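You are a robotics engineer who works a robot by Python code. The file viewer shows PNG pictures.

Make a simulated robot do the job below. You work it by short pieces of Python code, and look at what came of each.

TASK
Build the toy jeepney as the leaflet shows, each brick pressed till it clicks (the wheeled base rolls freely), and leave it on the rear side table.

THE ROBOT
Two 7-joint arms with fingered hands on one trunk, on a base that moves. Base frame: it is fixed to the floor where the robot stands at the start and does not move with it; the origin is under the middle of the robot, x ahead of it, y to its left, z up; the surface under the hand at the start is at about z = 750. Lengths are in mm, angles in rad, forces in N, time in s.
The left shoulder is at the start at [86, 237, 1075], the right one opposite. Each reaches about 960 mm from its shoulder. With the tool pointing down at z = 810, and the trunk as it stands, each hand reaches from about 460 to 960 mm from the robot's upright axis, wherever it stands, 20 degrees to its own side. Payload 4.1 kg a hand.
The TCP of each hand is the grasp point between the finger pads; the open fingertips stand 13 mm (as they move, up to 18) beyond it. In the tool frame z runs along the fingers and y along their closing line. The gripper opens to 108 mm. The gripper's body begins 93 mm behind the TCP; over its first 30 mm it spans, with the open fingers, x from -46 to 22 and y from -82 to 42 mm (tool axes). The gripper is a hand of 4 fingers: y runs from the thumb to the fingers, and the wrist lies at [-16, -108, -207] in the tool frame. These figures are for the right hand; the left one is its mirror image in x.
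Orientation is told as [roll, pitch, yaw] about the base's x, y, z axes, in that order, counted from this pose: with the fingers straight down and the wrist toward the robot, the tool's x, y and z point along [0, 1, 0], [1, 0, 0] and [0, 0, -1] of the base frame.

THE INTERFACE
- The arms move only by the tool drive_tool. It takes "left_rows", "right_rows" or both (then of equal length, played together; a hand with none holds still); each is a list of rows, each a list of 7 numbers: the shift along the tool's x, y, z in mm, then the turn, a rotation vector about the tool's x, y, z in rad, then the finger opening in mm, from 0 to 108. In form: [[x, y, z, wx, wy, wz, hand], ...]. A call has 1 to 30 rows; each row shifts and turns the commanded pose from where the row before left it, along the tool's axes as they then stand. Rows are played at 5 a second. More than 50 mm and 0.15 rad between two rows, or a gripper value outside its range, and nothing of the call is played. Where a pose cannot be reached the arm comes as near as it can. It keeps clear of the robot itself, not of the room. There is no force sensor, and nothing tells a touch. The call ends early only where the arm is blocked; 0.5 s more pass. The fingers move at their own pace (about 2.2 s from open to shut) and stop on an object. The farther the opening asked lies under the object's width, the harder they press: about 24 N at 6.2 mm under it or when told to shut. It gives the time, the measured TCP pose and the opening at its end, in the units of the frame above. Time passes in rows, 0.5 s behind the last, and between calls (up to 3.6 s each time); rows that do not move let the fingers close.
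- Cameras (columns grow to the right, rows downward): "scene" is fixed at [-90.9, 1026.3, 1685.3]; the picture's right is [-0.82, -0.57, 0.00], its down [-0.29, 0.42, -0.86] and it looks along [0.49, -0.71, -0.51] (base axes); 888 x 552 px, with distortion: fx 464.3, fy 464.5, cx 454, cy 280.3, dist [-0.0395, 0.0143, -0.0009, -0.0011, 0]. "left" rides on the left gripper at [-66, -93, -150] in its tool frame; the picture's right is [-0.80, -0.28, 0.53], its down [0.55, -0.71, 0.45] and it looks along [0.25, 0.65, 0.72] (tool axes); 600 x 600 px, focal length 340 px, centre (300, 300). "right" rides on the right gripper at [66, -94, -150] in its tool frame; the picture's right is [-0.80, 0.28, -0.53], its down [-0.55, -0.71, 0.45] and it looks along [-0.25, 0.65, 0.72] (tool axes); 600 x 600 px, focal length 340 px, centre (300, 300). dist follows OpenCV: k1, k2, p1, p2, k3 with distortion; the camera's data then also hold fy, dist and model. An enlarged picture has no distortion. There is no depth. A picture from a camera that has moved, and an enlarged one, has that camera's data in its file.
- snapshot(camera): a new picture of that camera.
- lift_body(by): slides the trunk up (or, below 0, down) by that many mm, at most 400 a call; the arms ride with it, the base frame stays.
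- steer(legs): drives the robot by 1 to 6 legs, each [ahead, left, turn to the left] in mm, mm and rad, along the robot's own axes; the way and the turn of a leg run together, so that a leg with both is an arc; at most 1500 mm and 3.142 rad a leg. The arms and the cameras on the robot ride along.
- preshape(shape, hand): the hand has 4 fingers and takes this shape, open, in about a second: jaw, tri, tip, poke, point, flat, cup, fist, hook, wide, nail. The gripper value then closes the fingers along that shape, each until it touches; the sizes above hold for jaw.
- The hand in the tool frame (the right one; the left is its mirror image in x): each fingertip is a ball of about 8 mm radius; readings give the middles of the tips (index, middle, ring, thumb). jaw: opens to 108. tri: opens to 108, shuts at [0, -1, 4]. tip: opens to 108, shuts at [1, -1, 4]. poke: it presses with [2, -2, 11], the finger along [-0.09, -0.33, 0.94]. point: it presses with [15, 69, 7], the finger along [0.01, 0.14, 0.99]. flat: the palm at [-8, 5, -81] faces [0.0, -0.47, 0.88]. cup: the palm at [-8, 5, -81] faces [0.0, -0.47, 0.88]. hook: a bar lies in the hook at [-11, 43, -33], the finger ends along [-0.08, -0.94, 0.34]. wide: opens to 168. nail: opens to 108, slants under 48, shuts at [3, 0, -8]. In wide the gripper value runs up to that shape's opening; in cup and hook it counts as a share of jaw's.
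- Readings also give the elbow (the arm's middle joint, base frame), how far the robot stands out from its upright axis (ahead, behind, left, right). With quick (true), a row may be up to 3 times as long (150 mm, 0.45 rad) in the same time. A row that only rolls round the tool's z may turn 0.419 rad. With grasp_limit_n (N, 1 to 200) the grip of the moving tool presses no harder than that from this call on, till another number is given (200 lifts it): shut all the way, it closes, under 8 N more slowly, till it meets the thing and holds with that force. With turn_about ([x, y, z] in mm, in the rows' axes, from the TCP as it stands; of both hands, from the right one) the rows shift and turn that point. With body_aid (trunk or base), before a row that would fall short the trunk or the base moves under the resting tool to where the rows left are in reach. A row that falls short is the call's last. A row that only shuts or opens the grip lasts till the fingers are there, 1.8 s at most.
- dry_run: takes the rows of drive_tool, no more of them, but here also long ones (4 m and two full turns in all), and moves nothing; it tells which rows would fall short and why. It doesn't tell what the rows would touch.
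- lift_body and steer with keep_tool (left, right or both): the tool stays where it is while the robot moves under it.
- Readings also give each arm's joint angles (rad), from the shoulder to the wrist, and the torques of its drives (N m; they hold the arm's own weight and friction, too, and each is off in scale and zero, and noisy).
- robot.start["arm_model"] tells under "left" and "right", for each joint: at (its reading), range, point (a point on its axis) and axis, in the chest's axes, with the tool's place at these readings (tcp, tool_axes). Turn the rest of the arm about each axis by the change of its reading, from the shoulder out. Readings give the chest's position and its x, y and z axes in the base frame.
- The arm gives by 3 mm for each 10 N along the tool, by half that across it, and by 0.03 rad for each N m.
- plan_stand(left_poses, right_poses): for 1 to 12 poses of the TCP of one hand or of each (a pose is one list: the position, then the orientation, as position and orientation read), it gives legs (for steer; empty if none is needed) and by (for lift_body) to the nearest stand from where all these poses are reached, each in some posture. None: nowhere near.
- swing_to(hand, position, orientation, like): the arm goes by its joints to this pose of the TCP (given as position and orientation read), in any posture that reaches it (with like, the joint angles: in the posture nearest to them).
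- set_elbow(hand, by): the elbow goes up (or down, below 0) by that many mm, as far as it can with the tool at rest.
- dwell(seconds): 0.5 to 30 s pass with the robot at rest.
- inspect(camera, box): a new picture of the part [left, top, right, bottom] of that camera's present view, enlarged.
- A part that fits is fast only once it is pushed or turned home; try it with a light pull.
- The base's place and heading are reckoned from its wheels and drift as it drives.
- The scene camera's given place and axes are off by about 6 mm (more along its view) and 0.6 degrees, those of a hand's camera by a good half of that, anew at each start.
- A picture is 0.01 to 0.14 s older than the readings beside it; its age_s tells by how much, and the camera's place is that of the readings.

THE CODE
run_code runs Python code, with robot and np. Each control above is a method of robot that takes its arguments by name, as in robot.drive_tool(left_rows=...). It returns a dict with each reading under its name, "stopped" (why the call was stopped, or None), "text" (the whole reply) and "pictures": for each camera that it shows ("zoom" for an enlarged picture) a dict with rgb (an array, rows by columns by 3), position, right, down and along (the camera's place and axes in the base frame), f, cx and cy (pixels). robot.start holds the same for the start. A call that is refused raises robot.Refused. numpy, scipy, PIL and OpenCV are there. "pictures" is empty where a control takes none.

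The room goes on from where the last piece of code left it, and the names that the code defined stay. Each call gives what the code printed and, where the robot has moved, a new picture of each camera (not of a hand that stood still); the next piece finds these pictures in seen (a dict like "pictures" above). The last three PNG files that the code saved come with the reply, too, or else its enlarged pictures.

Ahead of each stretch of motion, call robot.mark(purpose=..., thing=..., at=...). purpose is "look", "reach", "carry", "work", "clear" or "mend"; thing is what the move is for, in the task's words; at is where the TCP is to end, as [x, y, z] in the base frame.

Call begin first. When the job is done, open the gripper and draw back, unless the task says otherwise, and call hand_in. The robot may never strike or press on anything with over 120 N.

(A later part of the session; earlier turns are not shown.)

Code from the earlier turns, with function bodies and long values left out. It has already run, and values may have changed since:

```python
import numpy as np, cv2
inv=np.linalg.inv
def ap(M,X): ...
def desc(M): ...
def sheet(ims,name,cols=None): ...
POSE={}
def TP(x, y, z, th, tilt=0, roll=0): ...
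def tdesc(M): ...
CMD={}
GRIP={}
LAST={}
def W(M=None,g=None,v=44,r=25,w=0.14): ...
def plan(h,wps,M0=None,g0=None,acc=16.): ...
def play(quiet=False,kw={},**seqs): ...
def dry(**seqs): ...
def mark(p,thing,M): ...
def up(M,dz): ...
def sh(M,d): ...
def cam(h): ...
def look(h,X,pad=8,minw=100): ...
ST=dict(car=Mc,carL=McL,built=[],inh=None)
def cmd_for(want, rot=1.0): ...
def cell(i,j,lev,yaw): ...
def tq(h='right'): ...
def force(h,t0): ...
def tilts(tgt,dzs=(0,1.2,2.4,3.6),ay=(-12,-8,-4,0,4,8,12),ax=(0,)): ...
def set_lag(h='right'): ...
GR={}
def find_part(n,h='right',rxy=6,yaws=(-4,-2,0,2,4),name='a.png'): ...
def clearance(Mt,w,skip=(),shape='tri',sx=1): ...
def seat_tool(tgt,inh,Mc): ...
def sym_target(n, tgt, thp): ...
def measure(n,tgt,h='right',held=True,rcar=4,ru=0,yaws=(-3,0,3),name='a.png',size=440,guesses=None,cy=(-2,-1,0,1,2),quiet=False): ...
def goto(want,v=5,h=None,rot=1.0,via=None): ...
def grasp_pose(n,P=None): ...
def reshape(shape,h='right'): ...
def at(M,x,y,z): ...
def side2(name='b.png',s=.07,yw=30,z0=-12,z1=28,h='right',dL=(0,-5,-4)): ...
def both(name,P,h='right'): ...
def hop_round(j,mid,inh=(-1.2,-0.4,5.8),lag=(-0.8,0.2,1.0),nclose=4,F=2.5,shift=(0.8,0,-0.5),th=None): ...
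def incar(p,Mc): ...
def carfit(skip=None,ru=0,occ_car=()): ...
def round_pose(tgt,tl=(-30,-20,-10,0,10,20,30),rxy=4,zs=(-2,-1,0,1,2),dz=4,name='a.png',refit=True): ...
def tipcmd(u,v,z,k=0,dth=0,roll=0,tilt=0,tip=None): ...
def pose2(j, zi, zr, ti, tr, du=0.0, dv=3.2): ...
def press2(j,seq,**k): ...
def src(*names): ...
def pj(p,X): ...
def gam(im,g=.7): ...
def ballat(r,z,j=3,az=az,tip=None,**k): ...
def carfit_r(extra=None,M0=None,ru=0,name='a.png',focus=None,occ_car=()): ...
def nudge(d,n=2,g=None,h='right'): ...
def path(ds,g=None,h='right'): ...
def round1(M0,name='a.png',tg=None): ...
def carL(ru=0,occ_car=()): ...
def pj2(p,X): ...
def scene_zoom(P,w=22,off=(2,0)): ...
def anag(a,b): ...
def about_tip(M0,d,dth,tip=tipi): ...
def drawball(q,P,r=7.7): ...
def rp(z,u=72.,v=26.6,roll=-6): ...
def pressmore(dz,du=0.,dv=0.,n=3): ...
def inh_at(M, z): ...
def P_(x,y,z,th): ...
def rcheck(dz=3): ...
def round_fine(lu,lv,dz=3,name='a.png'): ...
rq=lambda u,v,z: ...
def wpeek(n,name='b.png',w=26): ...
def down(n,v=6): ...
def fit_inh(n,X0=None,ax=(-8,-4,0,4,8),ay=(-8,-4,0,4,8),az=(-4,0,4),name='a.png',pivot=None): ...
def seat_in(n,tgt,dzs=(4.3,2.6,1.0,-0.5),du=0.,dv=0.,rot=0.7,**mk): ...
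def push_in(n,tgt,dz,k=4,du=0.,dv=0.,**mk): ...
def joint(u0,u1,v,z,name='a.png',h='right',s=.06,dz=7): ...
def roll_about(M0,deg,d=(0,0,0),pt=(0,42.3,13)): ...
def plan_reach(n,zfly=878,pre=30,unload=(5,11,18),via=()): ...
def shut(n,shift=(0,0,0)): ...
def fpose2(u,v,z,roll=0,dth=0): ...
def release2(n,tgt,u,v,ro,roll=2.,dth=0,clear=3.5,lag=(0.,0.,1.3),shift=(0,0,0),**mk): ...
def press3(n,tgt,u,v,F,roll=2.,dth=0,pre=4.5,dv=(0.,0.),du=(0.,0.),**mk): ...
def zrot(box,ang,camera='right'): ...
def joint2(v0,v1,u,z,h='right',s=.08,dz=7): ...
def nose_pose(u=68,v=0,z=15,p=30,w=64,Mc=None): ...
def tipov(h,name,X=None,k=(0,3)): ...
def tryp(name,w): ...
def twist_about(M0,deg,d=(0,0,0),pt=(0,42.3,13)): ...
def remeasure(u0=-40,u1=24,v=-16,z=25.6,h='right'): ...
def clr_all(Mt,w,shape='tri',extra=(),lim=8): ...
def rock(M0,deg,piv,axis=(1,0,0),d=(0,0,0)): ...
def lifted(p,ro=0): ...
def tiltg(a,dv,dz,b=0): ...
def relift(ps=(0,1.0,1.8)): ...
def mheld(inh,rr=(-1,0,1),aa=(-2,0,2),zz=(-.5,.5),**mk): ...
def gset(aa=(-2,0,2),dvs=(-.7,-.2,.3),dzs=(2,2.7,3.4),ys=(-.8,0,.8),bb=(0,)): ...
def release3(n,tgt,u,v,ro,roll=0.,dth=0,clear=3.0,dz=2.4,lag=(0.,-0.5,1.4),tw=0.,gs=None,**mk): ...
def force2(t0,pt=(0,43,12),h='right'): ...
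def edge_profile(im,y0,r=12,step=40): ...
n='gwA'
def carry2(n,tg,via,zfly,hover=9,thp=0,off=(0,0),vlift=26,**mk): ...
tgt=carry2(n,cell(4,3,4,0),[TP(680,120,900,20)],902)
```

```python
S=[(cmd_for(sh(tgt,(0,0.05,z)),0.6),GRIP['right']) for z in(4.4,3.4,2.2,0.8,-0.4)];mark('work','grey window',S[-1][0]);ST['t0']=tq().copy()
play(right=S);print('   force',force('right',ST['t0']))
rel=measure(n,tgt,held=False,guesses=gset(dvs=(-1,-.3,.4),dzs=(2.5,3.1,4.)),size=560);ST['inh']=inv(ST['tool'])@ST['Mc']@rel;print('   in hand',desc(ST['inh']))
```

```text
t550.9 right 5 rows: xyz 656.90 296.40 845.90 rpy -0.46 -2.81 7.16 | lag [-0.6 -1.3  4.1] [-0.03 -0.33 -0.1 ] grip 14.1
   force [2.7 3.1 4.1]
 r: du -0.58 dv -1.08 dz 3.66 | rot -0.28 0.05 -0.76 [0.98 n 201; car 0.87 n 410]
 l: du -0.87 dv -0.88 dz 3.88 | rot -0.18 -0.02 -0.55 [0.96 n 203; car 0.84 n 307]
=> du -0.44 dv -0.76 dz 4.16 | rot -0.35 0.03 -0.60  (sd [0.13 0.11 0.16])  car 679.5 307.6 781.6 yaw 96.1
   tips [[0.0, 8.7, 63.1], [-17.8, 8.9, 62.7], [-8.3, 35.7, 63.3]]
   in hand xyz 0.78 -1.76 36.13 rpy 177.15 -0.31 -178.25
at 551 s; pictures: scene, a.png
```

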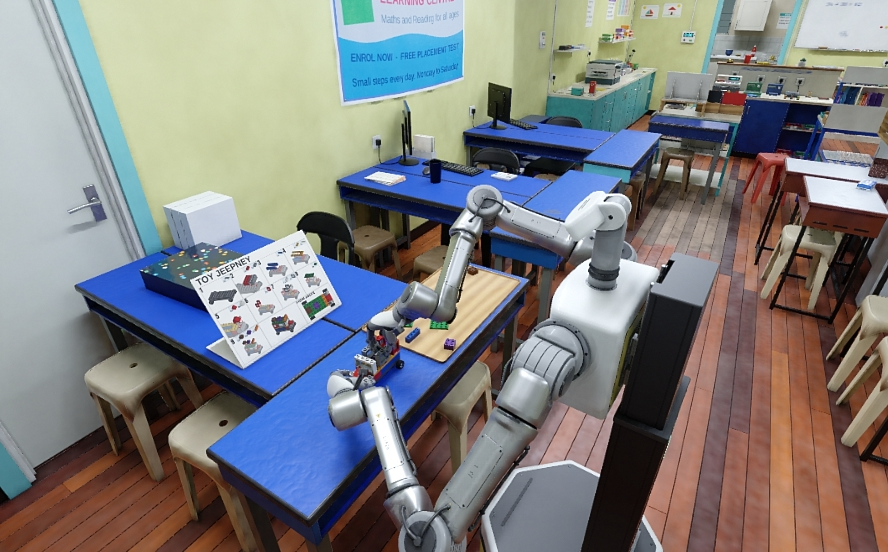

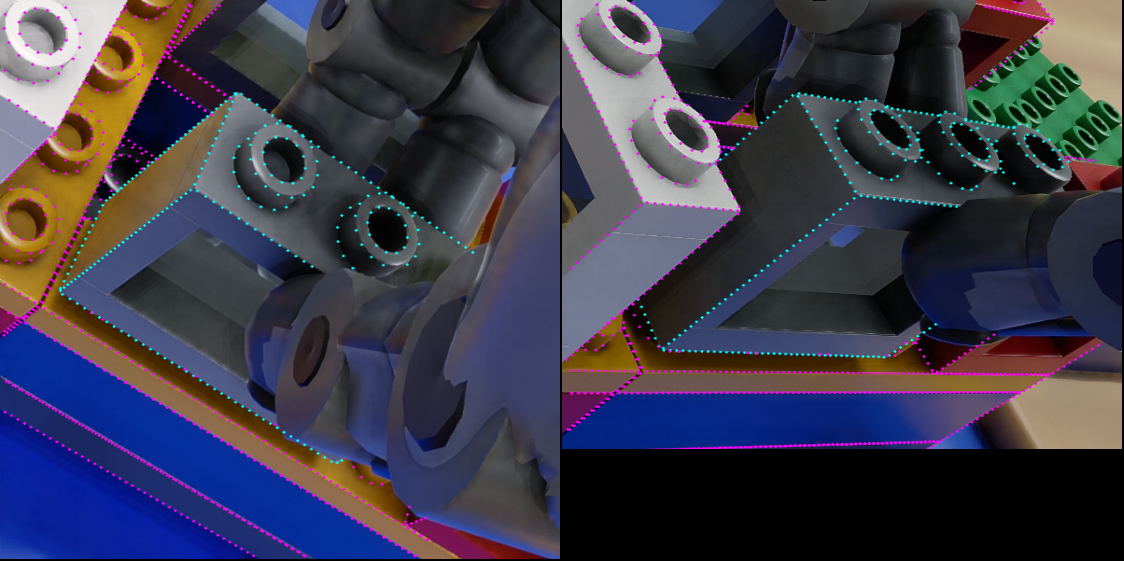

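```python
M0=CMD['right'];g=GRIP['right'];pt=(0,0,36)
S=[(twist_about(M0,.2,(0.2,0.3,2.6),pt),g),(twist_about(M0,.7,(0.6,1.0,3.0),pt),g),(twist_about(M0,.7,(0.7,1.15,1.6),pt),g),(twist_about(M0,.7,(0.7,1.15,0),pt),g)]
play(right=S);print('   force',force('right',ST['t0']))
rel=measure(n,tgt,held=False,guesses=gset(dvs=(-1,-.3,.4),dzs=(2.5,3.1,4.)),size=560);ST['inh']=inv(ST['tool'])@ST['Mc']@rel;print('   in hand',desc(ST['inh']))
```

```text
t552.1 right 4 rows: xyz 655.20 296.70 846.60 rpy -0.69 -2.75 8.02 | lag [-1.  -1.5  4.8] [-0.26 -0.3   0.04] grip 14.1
   force [2.8 3.2 3.8]
 r: du -0.26 dv -0.44 dz 2.16 | rot -1.86 -0.52 -0.35 [0.95 n 201; car 0.85 n 422]
 l: du -0.57 dv -0.03 dz 2.72 | rot -1.85 -0.57 -0.16 [0.97 n 205; car 0.86 n 306]
=> du -0.04 dv 0.12 dz 3.07 | rot -2.04 -0.49 -0.23  (sd [0.13 0.11 0.16])  car 679.9 309.2 781.3 yaw 96.2
   tips [[0.5, 10.1, 61.9], [-17.2, 11.5, 62.9], [-8.1, 37.4, 62.1]]
   in hand xyz 0.91 -1.20 36.07 rpy 178.99 -0.94 -177.83
at 552 s; pictures: scene, a.png
```

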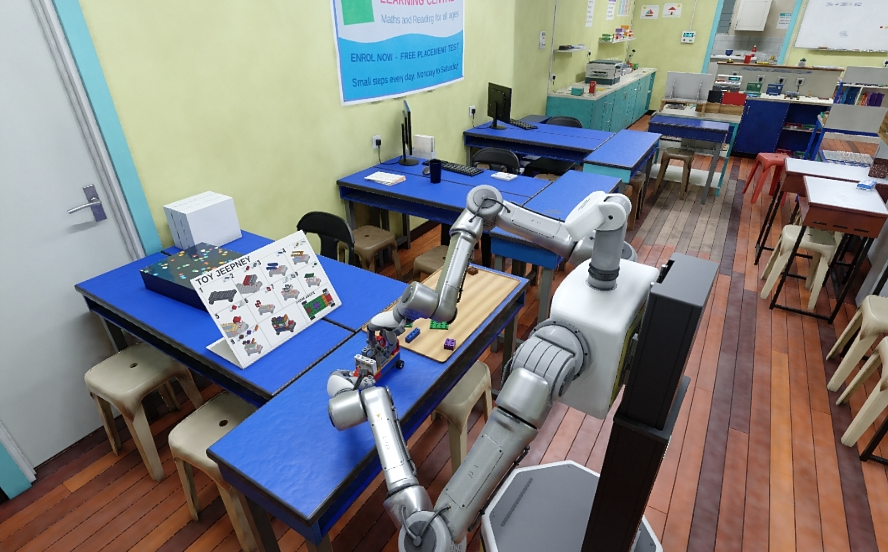

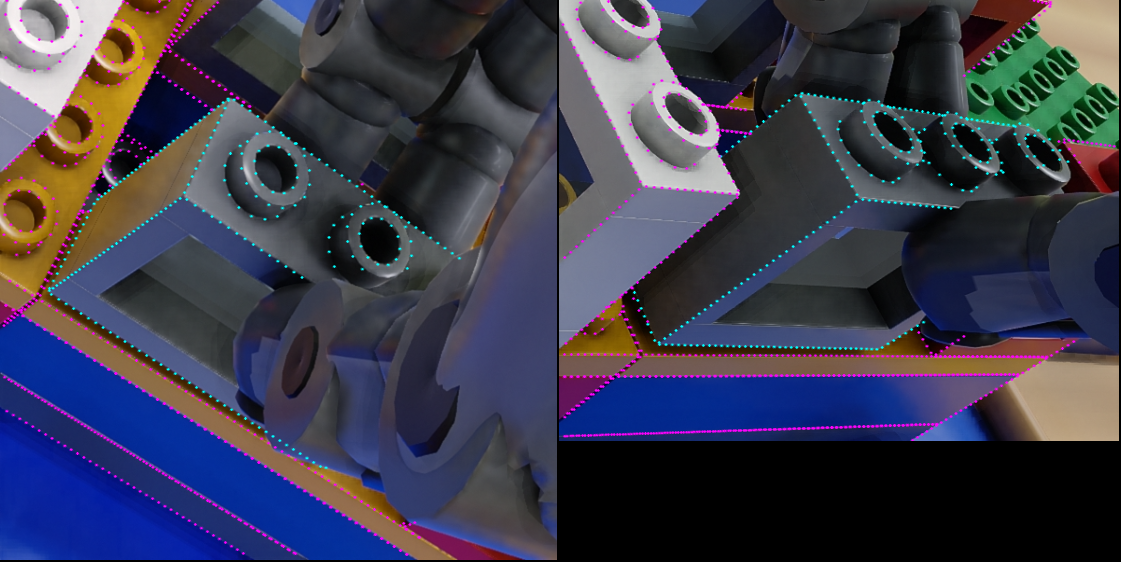

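```python
rel=release3(n,tgt,-14.5,27.6,26,dz=3.1,gs=gset(aa=(-6,-3,0,3,6),dvs=(-.4,.2),dzs=(2.4,3.1),ys=(-.5,.5)))
```

```text
t555.5 right 11 rows: xyz 612.00 287.20 869.60 rpy 0.11 -0.06 6.30 | lag [ 0.  -0.6  1.9] [ 0.12 -0.04  0.14] grip 69.3
 r: du -0.12 dv -0.52 dz 2.24 | rot -3.66 -0.51 -0.20 [0.95 n 254; car 0.80 n 458]
 l: du -0.88 dv -0.11 dz 2.49 | rot -3.36 -0.45 -0.19 [0.95 n 242; car 0.87 n 378]
=> du 0.05 dv 0.09 dz 3.00 | rot -3.63 -0.50 -0.07  (sd [0.11 0.1  0.13])  car 680.2 309.9 783.0 yaw 96.2
   tips [[-5.8, 28.2, 82.7], [-22.8, 27.8, 82.0], [-17.7, 112.3, 84.3]]
at 555 s; pictures: scene, right, a.png
```

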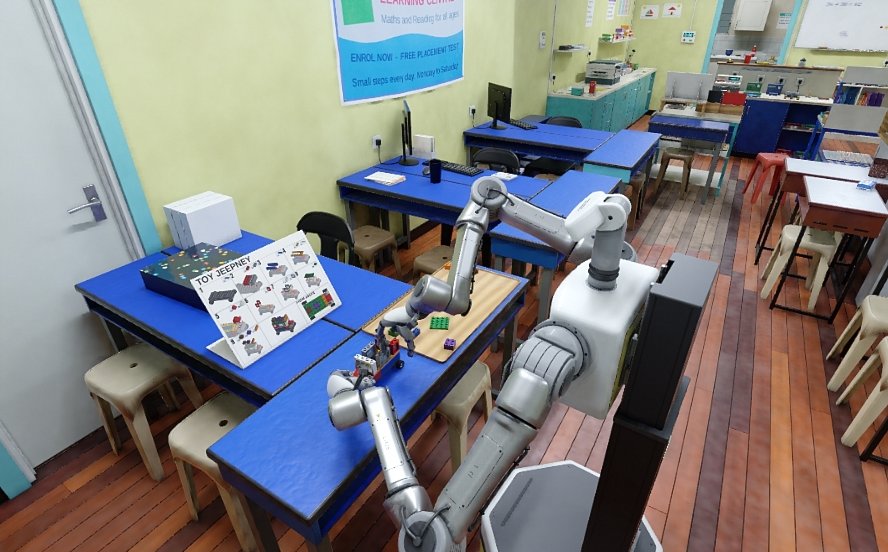

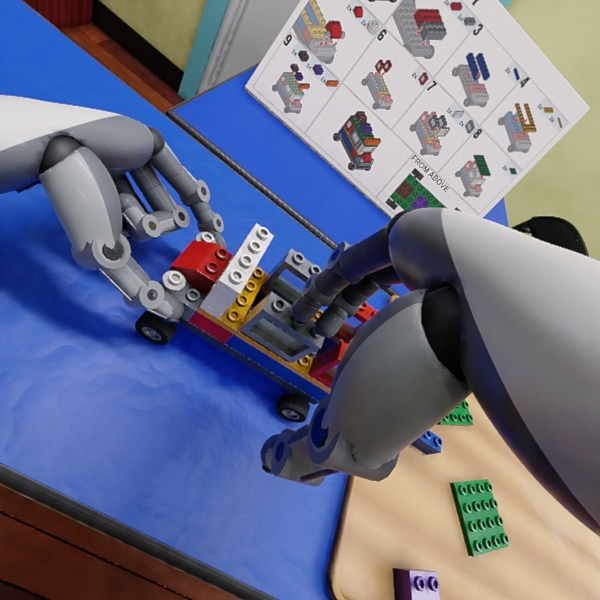

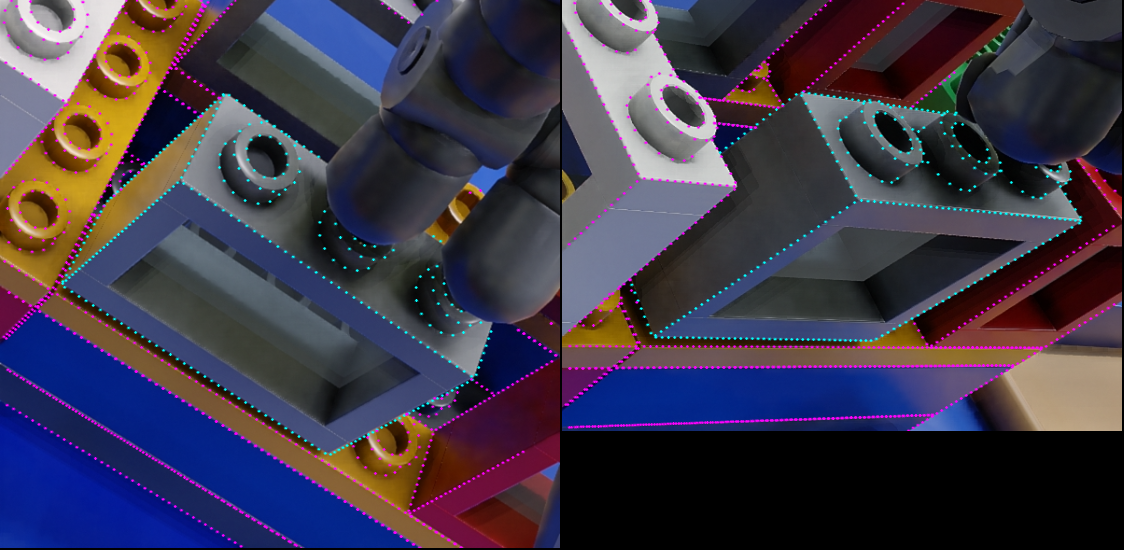

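```python
rel=press3(n,tgt,-14.5,28.8,24,roll=-0.3,dv=(0,-0.2),pre=4.0);print(force2(ST['t0']))
a,b=joint(-40,24,32,25.6);a2,b=joint(-40,24,32,25.6,h='left');sheet([a,a2],'b.png',cols=1)
```

```text
t557.1 right 6 rows: xyz 611.20 287.50 861.20 rpy -0.17 -2.01 6.42 | lag [ 0.8  0.3 11. ] [ 0.35 -1.98  0.25] grip 73.0
   force [-1.   4.9 20. ]
 r: du -0.06 dv -0.53 dz -0.63 | rot -0.54 0.04 -0.23 [0.93 n 198; car 0.82 n 406]
 l: du -0.94 dv -0.27 dz -0.58 | rot -0.35 0.15 -0.20 [0.92 n 171; car 0.85 n 344]
=> du 0.17 dv 0.14 dz -0.10 | rot -0.29 -0.07 -0.03  (sd [0.13 0.16 0.15])  car 679.7 308.4 781.9 yaw 96.1
   tips [[-4.3, 26.6, 76.6], [-22.3, 26.4, 77.9], [-18.4, 113.3, 74.2]]
[-1.4  4.4 19. ]
at 557 s; pictures: scene, right, a.png, b.png
```

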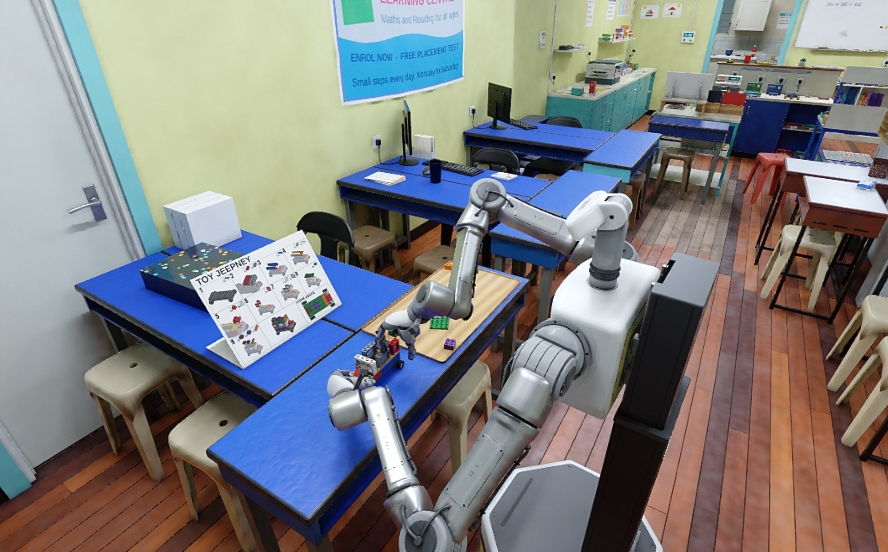

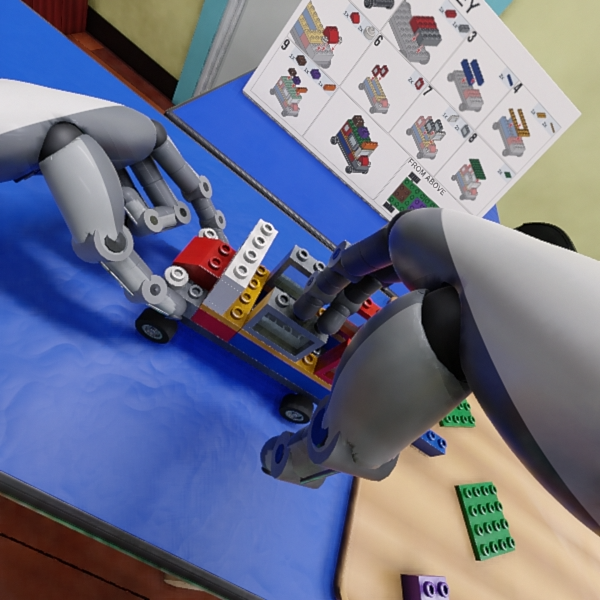

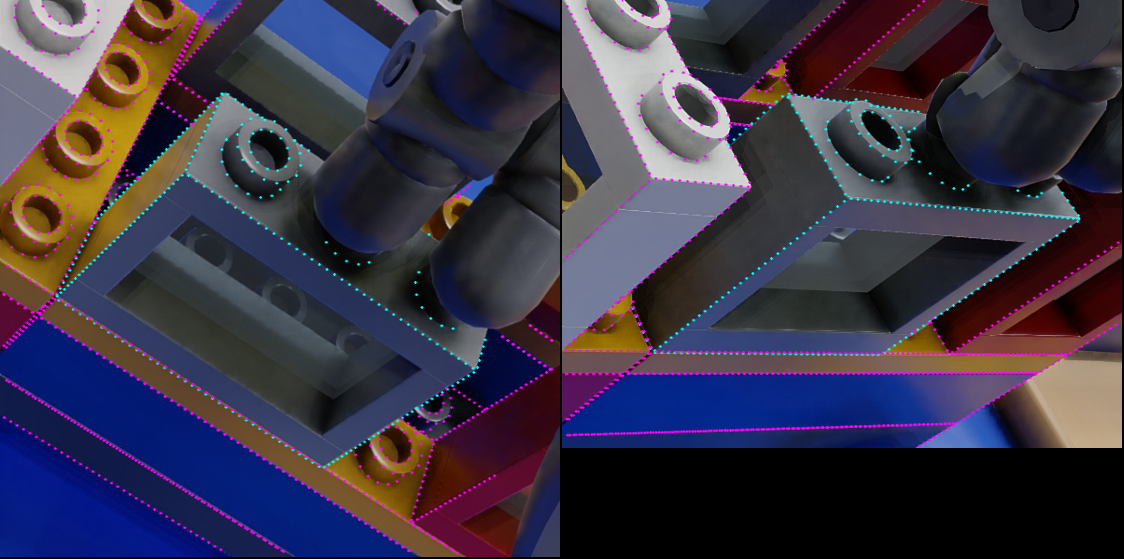

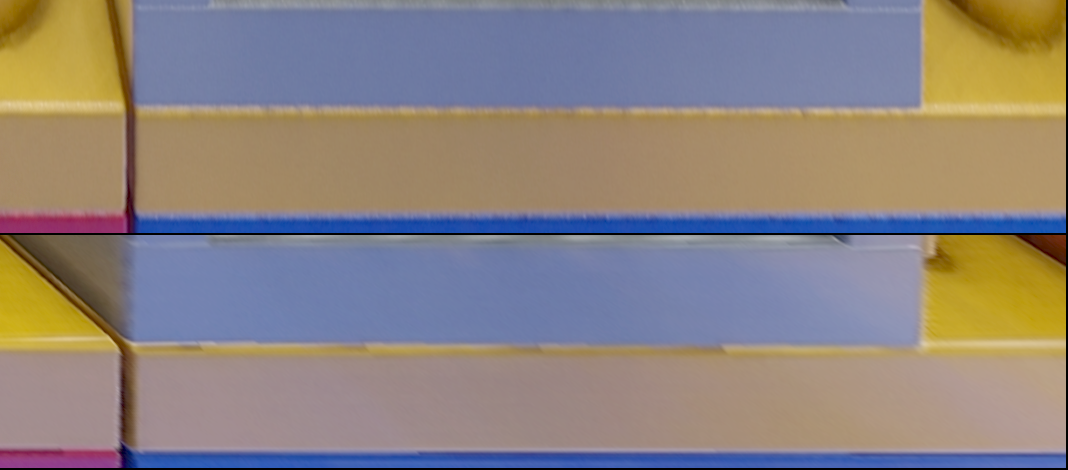

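```python
ST['built'].append(('gwA',tgt.copy()))
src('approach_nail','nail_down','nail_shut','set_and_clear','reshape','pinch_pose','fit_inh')
print({k:GR[k] for k in('y24','yA','yB','rA','rB') if k in GR})
Tt=cam('right')['tool'];tips=np.array(LAST['right_fingertips'])
def fz(h,P,w=16,g=.5): return gam(look(h,np.array([P+(a,b,c) for a in(-w,w) for b in(-w,w) for c in(-w,w)]),1,minw=30)['rgb'],g)
TL=cam('left')['tool'];tl=np.array(LAST['left_fingertips'])
sheet([fz('left',ap(Tt,tips[0])+(3,1,0)),fz('left',ap(Tt,tips[3])+(3,1,0)),fz('right',ap(TL,tl[0])),fz('right',ap(Tt,tips[3]))],'a.png',cols=2)
```

```text
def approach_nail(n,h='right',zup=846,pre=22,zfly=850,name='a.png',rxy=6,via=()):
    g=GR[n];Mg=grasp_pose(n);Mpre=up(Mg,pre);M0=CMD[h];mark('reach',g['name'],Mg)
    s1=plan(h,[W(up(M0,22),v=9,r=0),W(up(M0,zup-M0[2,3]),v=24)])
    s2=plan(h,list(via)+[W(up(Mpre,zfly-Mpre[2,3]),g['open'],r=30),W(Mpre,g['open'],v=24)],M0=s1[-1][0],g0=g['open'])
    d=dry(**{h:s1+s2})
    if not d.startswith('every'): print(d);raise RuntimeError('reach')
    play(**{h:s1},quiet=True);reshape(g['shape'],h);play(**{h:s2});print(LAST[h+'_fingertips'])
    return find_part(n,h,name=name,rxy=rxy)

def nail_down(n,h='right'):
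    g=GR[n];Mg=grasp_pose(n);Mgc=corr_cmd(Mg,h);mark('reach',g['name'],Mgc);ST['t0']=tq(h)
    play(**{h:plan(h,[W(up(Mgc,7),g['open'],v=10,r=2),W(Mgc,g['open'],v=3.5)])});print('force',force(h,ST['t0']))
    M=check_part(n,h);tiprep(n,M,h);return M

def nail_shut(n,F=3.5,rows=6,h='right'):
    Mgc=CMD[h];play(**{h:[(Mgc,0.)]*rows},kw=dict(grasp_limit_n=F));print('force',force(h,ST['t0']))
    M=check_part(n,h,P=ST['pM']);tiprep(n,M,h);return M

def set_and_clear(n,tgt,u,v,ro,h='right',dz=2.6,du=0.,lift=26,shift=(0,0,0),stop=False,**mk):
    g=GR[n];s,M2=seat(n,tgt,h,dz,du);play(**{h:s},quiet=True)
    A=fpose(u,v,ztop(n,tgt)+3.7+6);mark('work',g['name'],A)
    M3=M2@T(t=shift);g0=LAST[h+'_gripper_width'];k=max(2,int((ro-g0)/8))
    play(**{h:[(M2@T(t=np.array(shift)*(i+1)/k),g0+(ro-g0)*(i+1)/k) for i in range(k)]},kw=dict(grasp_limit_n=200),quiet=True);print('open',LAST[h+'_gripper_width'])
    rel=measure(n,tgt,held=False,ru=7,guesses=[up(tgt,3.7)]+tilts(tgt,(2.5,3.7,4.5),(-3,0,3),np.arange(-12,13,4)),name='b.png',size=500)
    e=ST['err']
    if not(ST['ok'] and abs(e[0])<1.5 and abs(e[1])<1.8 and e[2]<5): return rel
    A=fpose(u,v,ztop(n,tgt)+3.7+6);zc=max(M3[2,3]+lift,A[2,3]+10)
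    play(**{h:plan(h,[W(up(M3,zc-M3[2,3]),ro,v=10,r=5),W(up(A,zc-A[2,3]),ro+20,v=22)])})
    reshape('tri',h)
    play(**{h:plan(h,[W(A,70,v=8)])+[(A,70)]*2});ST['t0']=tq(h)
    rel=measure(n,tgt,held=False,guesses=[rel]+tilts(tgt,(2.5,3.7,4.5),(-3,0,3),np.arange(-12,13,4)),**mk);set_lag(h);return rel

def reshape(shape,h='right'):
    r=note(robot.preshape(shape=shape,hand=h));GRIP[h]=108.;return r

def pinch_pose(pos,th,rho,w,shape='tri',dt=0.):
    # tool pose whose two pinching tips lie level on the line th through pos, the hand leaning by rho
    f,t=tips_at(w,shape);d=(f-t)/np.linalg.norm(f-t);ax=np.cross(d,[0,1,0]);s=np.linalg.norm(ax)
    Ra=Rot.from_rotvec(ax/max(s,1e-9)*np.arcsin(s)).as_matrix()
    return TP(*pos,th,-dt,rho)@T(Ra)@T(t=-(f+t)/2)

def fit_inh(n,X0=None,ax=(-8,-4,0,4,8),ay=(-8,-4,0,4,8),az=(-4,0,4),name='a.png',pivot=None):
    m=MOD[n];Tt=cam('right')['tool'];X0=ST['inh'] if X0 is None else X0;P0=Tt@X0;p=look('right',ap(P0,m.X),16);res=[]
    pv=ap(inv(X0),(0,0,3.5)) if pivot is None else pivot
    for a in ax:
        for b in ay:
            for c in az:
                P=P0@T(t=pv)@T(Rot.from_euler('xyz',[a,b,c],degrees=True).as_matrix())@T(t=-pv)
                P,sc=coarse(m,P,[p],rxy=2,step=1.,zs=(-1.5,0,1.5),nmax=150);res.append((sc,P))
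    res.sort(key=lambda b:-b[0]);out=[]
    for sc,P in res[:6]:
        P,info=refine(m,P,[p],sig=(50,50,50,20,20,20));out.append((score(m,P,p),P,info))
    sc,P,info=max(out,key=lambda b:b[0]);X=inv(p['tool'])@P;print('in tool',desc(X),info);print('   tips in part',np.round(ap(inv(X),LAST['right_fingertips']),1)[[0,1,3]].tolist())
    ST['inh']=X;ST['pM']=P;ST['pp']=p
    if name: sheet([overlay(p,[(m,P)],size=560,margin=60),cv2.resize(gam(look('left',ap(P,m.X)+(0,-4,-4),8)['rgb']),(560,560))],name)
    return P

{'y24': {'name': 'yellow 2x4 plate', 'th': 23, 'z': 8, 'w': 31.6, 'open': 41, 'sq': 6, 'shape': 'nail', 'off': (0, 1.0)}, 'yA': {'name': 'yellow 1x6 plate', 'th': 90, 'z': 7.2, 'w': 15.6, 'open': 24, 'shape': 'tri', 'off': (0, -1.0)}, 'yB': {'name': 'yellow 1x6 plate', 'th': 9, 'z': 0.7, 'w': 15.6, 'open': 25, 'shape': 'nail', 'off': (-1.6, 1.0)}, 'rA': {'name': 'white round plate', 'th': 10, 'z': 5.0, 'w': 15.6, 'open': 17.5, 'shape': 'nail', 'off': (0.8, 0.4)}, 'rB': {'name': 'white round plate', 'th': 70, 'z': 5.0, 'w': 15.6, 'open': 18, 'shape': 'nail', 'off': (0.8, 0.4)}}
at 557 s; pictures: a.png
```

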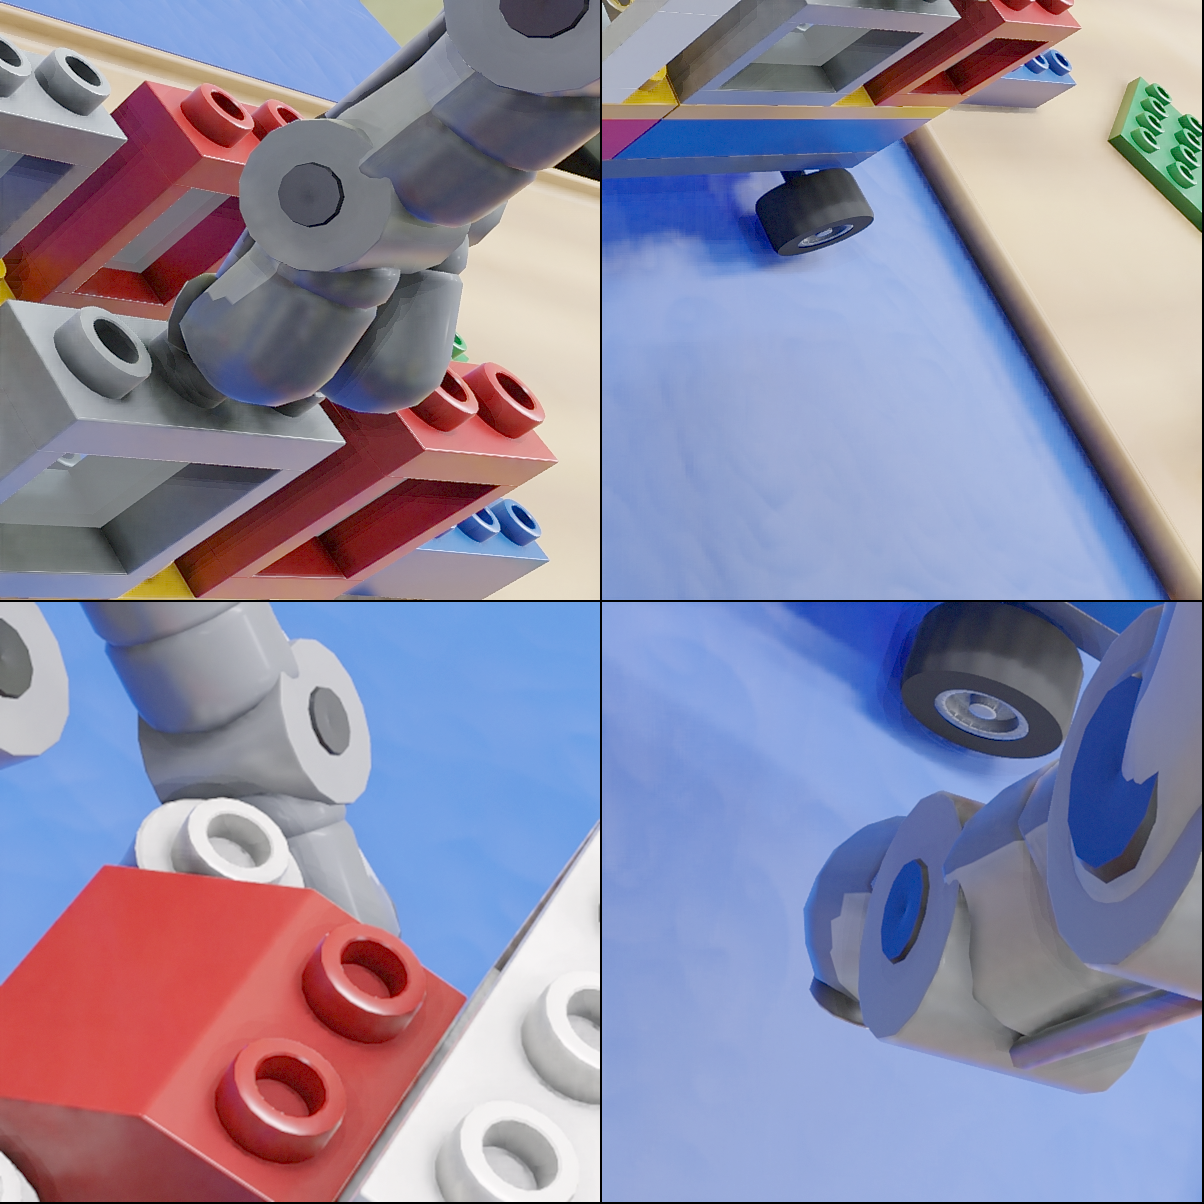

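```python
import linecache,re
ks=[k for k in linecache.cache if str(k).startswith('code')];print(len(ks),ks[:3],ks[-3:])
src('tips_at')
print(desc(POSE['gA']),desc(POSE['gB']),desc(POSE['sgreen']),desc(POSE['sblue']),desc(POSE['purple']))
```

```text
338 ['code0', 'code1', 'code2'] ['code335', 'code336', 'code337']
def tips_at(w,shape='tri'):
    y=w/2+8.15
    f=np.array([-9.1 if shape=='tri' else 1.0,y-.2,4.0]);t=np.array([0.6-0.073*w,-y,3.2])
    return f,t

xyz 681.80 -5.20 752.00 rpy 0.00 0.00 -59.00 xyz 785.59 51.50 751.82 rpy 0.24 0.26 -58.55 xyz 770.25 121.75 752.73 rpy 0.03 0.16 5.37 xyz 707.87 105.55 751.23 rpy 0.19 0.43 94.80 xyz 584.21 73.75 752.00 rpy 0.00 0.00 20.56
at 557 s; pictures: none, as the robot has not moved
```

```python
idx=[i for i in range(len(ks)) if 'y24' in ''.join(linecache.cache['code%d'%i][2])]
print(idx)
i0=[i for i in idx if i>60][0]
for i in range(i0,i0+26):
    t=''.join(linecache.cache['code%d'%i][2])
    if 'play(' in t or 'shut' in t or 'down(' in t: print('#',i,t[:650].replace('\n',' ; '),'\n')
```

```text
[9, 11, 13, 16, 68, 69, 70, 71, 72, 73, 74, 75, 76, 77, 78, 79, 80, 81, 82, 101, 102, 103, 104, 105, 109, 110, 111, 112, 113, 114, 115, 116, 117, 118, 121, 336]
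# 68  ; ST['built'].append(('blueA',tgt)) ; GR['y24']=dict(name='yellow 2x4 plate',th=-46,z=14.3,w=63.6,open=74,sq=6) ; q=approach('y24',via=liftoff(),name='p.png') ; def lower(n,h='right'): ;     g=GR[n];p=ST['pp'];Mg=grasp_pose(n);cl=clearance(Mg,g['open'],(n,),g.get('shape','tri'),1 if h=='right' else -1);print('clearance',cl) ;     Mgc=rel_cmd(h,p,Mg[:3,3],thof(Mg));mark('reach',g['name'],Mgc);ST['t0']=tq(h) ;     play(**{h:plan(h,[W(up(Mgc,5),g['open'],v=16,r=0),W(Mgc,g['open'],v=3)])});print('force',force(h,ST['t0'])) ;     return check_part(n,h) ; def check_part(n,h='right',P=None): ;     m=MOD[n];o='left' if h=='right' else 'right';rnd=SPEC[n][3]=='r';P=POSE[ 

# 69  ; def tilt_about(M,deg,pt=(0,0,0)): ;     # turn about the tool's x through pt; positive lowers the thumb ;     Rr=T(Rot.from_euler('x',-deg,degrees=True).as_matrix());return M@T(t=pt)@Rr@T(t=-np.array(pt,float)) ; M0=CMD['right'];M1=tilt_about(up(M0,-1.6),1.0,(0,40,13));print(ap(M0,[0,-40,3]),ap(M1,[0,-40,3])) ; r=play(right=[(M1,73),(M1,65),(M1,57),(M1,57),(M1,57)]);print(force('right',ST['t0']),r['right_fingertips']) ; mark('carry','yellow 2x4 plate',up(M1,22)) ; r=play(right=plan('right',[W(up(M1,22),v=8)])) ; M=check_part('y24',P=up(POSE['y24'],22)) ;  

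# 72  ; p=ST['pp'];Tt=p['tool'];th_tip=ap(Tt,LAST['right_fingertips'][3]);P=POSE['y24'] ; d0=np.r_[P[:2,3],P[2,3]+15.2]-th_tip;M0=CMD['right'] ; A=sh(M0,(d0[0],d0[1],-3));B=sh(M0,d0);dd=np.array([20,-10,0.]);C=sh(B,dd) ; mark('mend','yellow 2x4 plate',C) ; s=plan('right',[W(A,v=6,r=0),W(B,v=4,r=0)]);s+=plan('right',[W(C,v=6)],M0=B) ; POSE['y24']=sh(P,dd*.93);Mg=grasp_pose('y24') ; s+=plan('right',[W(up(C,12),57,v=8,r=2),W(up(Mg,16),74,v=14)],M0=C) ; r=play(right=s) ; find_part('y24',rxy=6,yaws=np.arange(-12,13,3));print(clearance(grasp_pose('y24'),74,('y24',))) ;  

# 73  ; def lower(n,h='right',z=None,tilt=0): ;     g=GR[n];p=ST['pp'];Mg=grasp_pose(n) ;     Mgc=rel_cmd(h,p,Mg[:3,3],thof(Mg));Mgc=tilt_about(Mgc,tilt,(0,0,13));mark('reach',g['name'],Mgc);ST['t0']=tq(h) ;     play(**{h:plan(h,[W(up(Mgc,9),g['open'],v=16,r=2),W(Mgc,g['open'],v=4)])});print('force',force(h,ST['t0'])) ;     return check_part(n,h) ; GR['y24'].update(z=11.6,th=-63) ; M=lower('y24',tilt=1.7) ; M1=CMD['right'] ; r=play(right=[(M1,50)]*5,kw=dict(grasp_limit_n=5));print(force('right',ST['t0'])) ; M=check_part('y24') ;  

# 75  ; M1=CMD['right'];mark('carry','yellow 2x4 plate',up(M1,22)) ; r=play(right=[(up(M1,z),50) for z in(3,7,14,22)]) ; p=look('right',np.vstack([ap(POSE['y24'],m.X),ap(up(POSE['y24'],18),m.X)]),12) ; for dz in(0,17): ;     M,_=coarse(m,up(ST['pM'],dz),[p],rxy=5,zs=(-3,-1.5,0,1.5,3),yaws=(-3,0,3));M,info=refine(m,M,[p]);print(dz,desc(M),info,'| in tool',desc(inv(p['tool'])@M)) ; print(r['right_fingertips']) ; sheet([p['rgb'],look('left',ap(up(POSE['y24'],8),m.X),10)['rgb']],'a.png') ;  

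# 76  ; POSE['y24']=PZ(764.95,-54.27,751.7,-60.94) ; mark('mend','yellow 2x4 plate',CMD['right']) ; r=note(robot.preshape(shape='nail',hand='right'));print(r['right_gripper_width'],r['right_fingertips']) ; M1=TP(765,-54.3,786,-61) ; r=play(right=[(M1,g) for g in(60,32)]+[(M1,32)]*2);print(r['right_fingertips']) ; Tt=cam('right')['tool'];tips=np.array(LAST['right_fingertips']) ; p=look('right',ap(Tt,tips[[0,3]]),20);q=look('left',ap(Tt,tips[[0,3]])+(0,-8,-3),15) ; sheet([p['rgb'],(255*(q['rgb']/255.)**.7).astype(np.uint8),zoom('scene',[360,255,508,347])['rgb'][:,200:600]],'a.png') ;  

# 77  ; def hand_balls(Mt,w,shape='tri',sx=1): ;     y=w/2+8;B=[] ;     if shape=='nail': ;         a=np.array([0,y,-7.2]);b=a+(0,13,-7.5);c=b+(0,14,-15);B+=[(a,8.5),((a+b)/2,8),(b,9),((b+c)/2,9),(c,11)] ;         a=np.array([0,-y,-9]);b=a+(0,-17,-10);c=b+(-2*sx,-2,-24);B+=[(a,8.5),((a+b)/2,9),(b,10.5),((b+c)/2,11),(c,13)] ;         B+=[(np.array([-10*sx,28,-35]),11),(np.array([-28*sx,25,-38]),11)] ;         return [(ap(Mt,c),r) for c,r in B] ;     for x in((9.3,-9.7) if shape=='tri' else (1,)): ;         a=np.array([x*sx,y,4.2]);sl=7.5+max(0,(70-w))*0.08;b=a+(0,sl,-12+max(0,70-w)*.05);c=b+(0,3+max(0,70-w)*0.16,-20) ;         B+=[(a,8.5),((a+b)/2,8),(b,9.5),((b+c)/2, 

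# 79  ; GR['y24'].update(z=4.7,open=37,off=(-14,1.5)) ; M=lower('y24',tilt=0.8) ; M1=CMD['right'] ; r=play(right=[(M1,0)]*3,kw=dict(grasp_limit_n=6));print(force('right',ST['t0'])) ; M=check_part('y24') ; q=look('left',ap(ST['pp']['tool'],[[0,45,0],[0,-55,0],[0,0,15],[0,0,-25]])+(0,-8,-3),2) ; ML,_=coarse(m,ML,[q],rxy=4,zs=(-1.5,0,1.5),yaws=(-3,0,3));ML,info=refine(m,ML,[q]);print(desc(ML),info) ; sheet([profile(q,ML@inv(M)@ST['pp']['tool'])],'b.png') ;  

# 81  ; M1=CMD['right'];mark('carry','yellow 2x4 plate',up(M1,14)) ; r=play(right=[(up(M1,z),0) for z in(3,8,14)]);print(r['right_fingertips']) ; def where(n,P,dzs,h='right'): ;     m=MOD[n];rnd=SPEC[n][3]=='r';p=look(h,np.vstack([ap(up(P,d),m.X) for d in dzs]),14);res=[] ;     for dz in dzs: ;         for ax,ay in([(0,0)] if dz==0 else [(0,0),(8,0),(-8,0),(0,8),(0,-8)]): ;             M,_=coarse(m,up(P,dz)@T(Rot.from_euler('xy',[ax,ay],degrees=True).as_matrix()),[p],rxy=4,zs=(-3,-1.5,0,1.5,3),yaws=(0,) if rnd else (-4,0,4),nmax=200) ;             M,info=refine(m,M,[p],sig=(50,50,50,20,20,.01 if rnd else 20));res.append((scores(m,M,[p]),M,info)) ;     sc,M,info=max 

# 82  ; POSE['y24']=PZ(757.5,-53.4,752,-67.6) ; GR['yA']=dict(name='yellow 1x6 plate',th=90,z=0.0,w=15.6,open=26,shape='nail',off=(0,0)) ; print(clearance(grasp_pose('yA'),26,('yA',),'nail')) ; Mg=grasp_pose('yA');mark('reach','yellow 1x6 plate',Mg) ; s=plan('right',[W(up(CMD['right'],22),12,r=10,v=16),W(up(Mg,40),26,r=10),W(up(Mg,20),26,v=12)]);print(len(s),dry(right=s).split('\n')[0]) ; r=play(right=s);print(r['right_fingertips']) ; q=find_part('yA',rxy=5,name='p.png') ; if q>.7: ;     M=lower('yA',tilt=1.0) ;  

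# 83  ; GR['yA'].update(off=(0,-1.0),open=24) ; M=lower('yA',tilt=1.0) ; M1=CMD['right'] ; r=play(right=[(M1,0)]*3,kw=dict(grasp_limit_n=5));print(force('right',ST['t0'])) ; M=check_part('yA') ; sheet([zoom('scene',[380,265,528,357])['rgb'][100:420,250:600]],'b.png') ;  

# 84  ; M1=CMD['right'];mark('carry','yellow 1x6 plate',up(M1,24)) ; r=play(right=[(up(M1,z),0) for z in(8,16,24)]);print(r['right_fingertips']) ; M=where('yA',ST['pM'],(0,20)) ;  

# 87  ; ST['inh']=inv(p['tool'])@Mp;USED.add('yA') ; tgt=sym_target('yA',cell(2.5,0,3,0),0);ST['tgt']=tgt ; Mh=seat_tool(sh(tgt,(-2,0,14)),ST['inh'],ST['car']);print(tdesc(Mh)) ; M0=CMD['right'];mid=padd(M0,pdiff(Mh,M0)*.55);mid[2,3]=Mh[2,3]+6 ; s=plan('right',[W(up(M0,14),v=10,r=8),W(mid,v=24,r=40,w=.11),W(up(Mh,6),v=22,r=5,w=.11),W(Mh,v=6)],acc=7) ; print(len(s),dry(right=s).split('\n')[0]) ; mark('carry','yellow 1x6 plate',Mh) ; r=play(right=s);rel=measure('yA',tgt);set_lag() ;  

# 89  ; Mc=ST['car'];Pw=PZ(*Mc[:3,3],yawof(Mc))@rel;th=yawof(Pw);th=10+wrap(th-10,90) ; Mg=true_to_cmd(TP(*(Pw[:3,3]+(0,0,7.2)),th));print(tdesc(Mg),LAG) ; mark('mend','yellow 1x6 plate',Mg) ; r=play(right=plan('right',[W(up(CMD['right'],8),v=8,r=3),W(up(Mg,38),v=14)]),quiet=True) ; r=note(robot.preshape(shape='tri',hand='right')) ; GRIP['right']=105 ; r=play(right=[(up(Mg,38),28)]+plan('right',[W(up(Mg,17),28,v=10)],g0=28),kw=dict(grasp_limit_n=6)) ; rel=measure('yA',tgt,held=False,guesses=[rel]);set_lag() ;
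at 557 s; pictures: none, as the robot has not moved
```

```python
n='gA';GR[n]=dict(name='green 4x4 plate',th=31,z=8.2,w=43,open=48,shape='nail',off=(0,0))
Mg=grasp_pose(n);print(tdesc(Mg),clearance(Mg,48,(n,),'nail'))
M0=CMD['right'];mark('reach',GR[n]['name'],Mg)
s1=[(sh(M0,ST['car'][:3,:3]@np.array([0,dv,z])),70) for dv,z in((0,3),(0,6),(-.2,9),(-.4,12.5),(-.4,18),(-.4,26),(-.4,34))]
Mpre=up(Mg,20)
s2=plan('right',[W(at(s1[-1][0],625,190,884),70,r=40),W(up(Mpre,45),48,r=25),W(Mpre,48,v=20)],M0=s1[-1][0],g0=90)
print(len(s2),dry(right=s1+s2)[:22])
play(right=s1,quiet=True);reshape('nail')
rel=measure('gwA',tgt,held=False,guesses=[tgt]+tilts(tgt,(0,.7),(-1.5,0,1.5),np.arange(-6,7,3)),size=500)
```

```text
xyz 681.80 -5.20 760.20 rpy 0.00 0.00 31.00 []
11 every row is in reach

 r: du -0.14 dv -0.74 dz -0.95 | rot -0.54 0.03 -0.21 [0.96 n 255; car 0.77 n 550]
 l: du -1.28 dv -0.38 dz -0.65 | rot -0.33 0.10 -0.28 [0.98 n 229; car 0.84 n 358]
=> du 0.17 dv 0.13 dz -0.01 | rot -0.33 -0.10 -0.04  (sd [0.13 0.13 0.12])  car 678.9 309.3 782.0 yaw 96.1
   tips [[-13.3, 11.7, 101.1], [-24.0, 76.6, 149.5], [-22.4, 133.0, 101.0]]
at 560 s; pictures: scene, right, a.png
```

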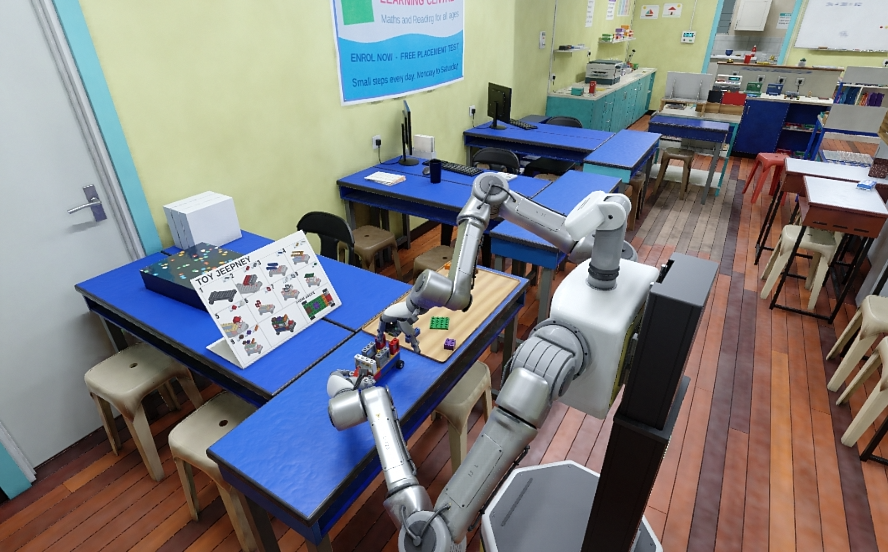

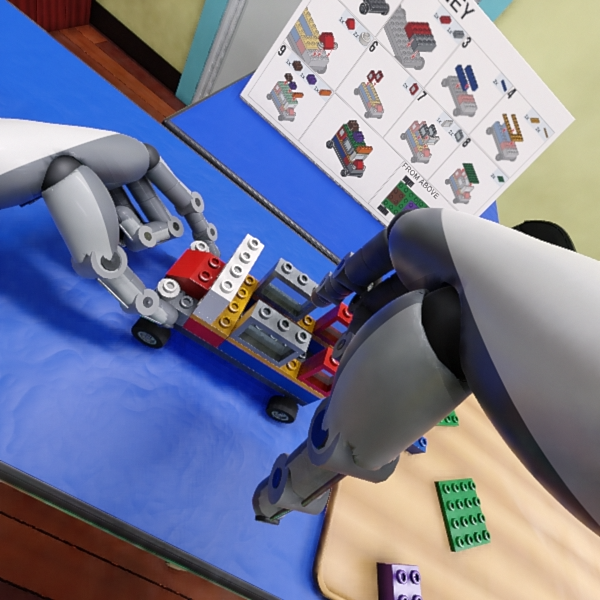

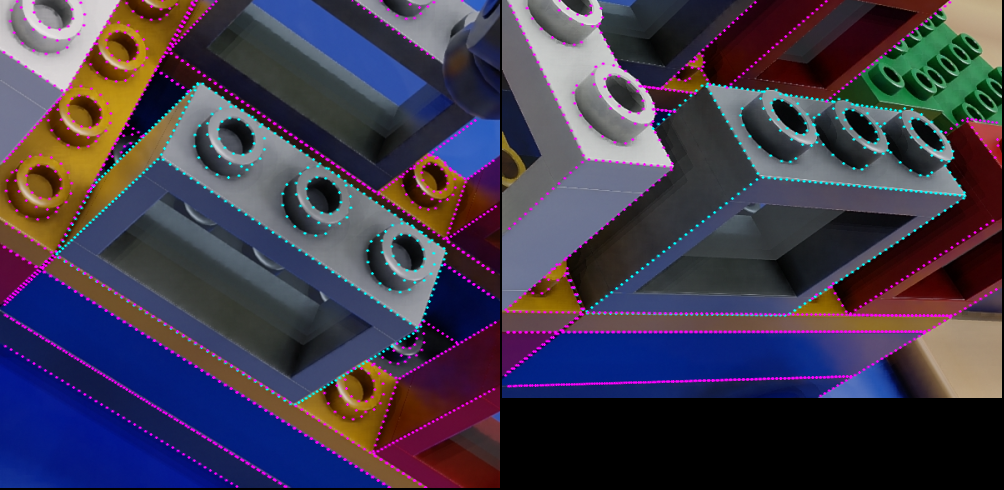

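```python
B=dict(ST['built'])
for k in ('gwB','rwA','rwB','white'):
    print(k)
    try: measure(k,B[k],held=False,name=None)
    except Exception as e: print('err',e)
mark('reach',GR[n]['name'],Mg);play(right=s2);print(LAST['right_fingertips'],LAST['right_gripper_width']);print(find_part(n,rxy=8))
```

```text
gwB
 r: du -0.31 dv -1.68 dz -1.26 | rot 0.00 0.12 -0.39 [0.97 n 183; car 0.80 n 570]
 l: du -1.42 dv -1.38 dz -1.01 | rot 0.27 0.17 -0.62 [0.94 n 178; car 0.84 n 407]
=> du 0.03 dv -0.46 dz -0.34 | rot 0.35 -0.08 -0.21  (sd [0.14 0.24 0.13])  car 679.2 309.3 781.6 yaw 96.0
   tips [[-13.3, 11.8, 101.6], [-24.0, 76.5, 150.1], [-22.5, 133.0, 101.8]]
rwA
 r: du -0.33 dv -0.28 dz -0.46 | rot -0.04 0.16 0.10 [0.94 n 92 ; car 0.70 n 610]
 l: du -1.45 dv -0.16 dz -0.63 | rot -0.22 0.08 -0.04 [0.96 n 167; car 0.84 n 345]
=> du 0.17 dv 0.32 dz -0.04 | rot -0.09 -0.14 0.03  (sd [0.23 0.16 0.16])  car 679.9 309.2 781.7 yaw 96.1
   tips [[-13.3, 11.5, 101.6], [-24.1, 75.8, 150.7], [-22.4, 132.7, 102.9]]
rwB
 r: du -1.68 dv -3.29 dz -3.11 | rot 0.19 0.41 -0.56 [0.78 n 122; car 0.80 n 534]
 l: du -1.48 dv -3.39 dz -2.34 | rot -0.24 0.77 -0.72 [0.46 n 155; car 0.84 n 405]
=> du -1.68 dv -3.29 dz -3.11 | rot 0.19 0.41 -0.56  (sd [1.91 3.8  3.37])  car 679.2 309.3 781.7 yaw 96.0
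   tips [[-13.3, 11.7, 101.5], [-24.1, 76.4, 150.1], [-22.5, 132.9, 101.8]]
white
 r: du -0.13 dv 0.05 dz -0.27 | rot 0.66 0.05 -0.07 [0.94 n 338; car 0.69 n 483]
 l: du -0.97 dv -0.53 dz -0.67 | rot 0.35 0.39 -0.05 [0.95 n 261; car 0.83 n 406]
=> du -0.19 dv -0.01 dz -0.27 | rot 0.55 0.10 -0.17  (sd [0.1  0.12 0.12])  car 679.8 309.2 781.8 yaw 96.1
   tips [[-13.4, 11.3, 101.5], [-24.3, 75.6, 150.6], [-22.5, 132.5, 102.9]]
t562.8 right 11 rows: xyz 681.10 -5.50 781.50 rpy 0.11 0.06 31.11 | lag [-0.7 -0.3  1.3] [0.07 0.11 0.11] grip 48.1
[[0.7, 31.9, -8.0], [-10.7, -4.1, -51.7], [-26.6, -8.0, -60.3], [-2.3, -32.7, -9.3]] 48.1
gA xyz 681.52 -7.72 752.85 rpy -0.45 -0.06 -58.86 inl 0.94 n 431 med 0.08 moved [-0.3 -2.5  0.9]
0.94
at 563 s; pictures: scene, right, a.png
```

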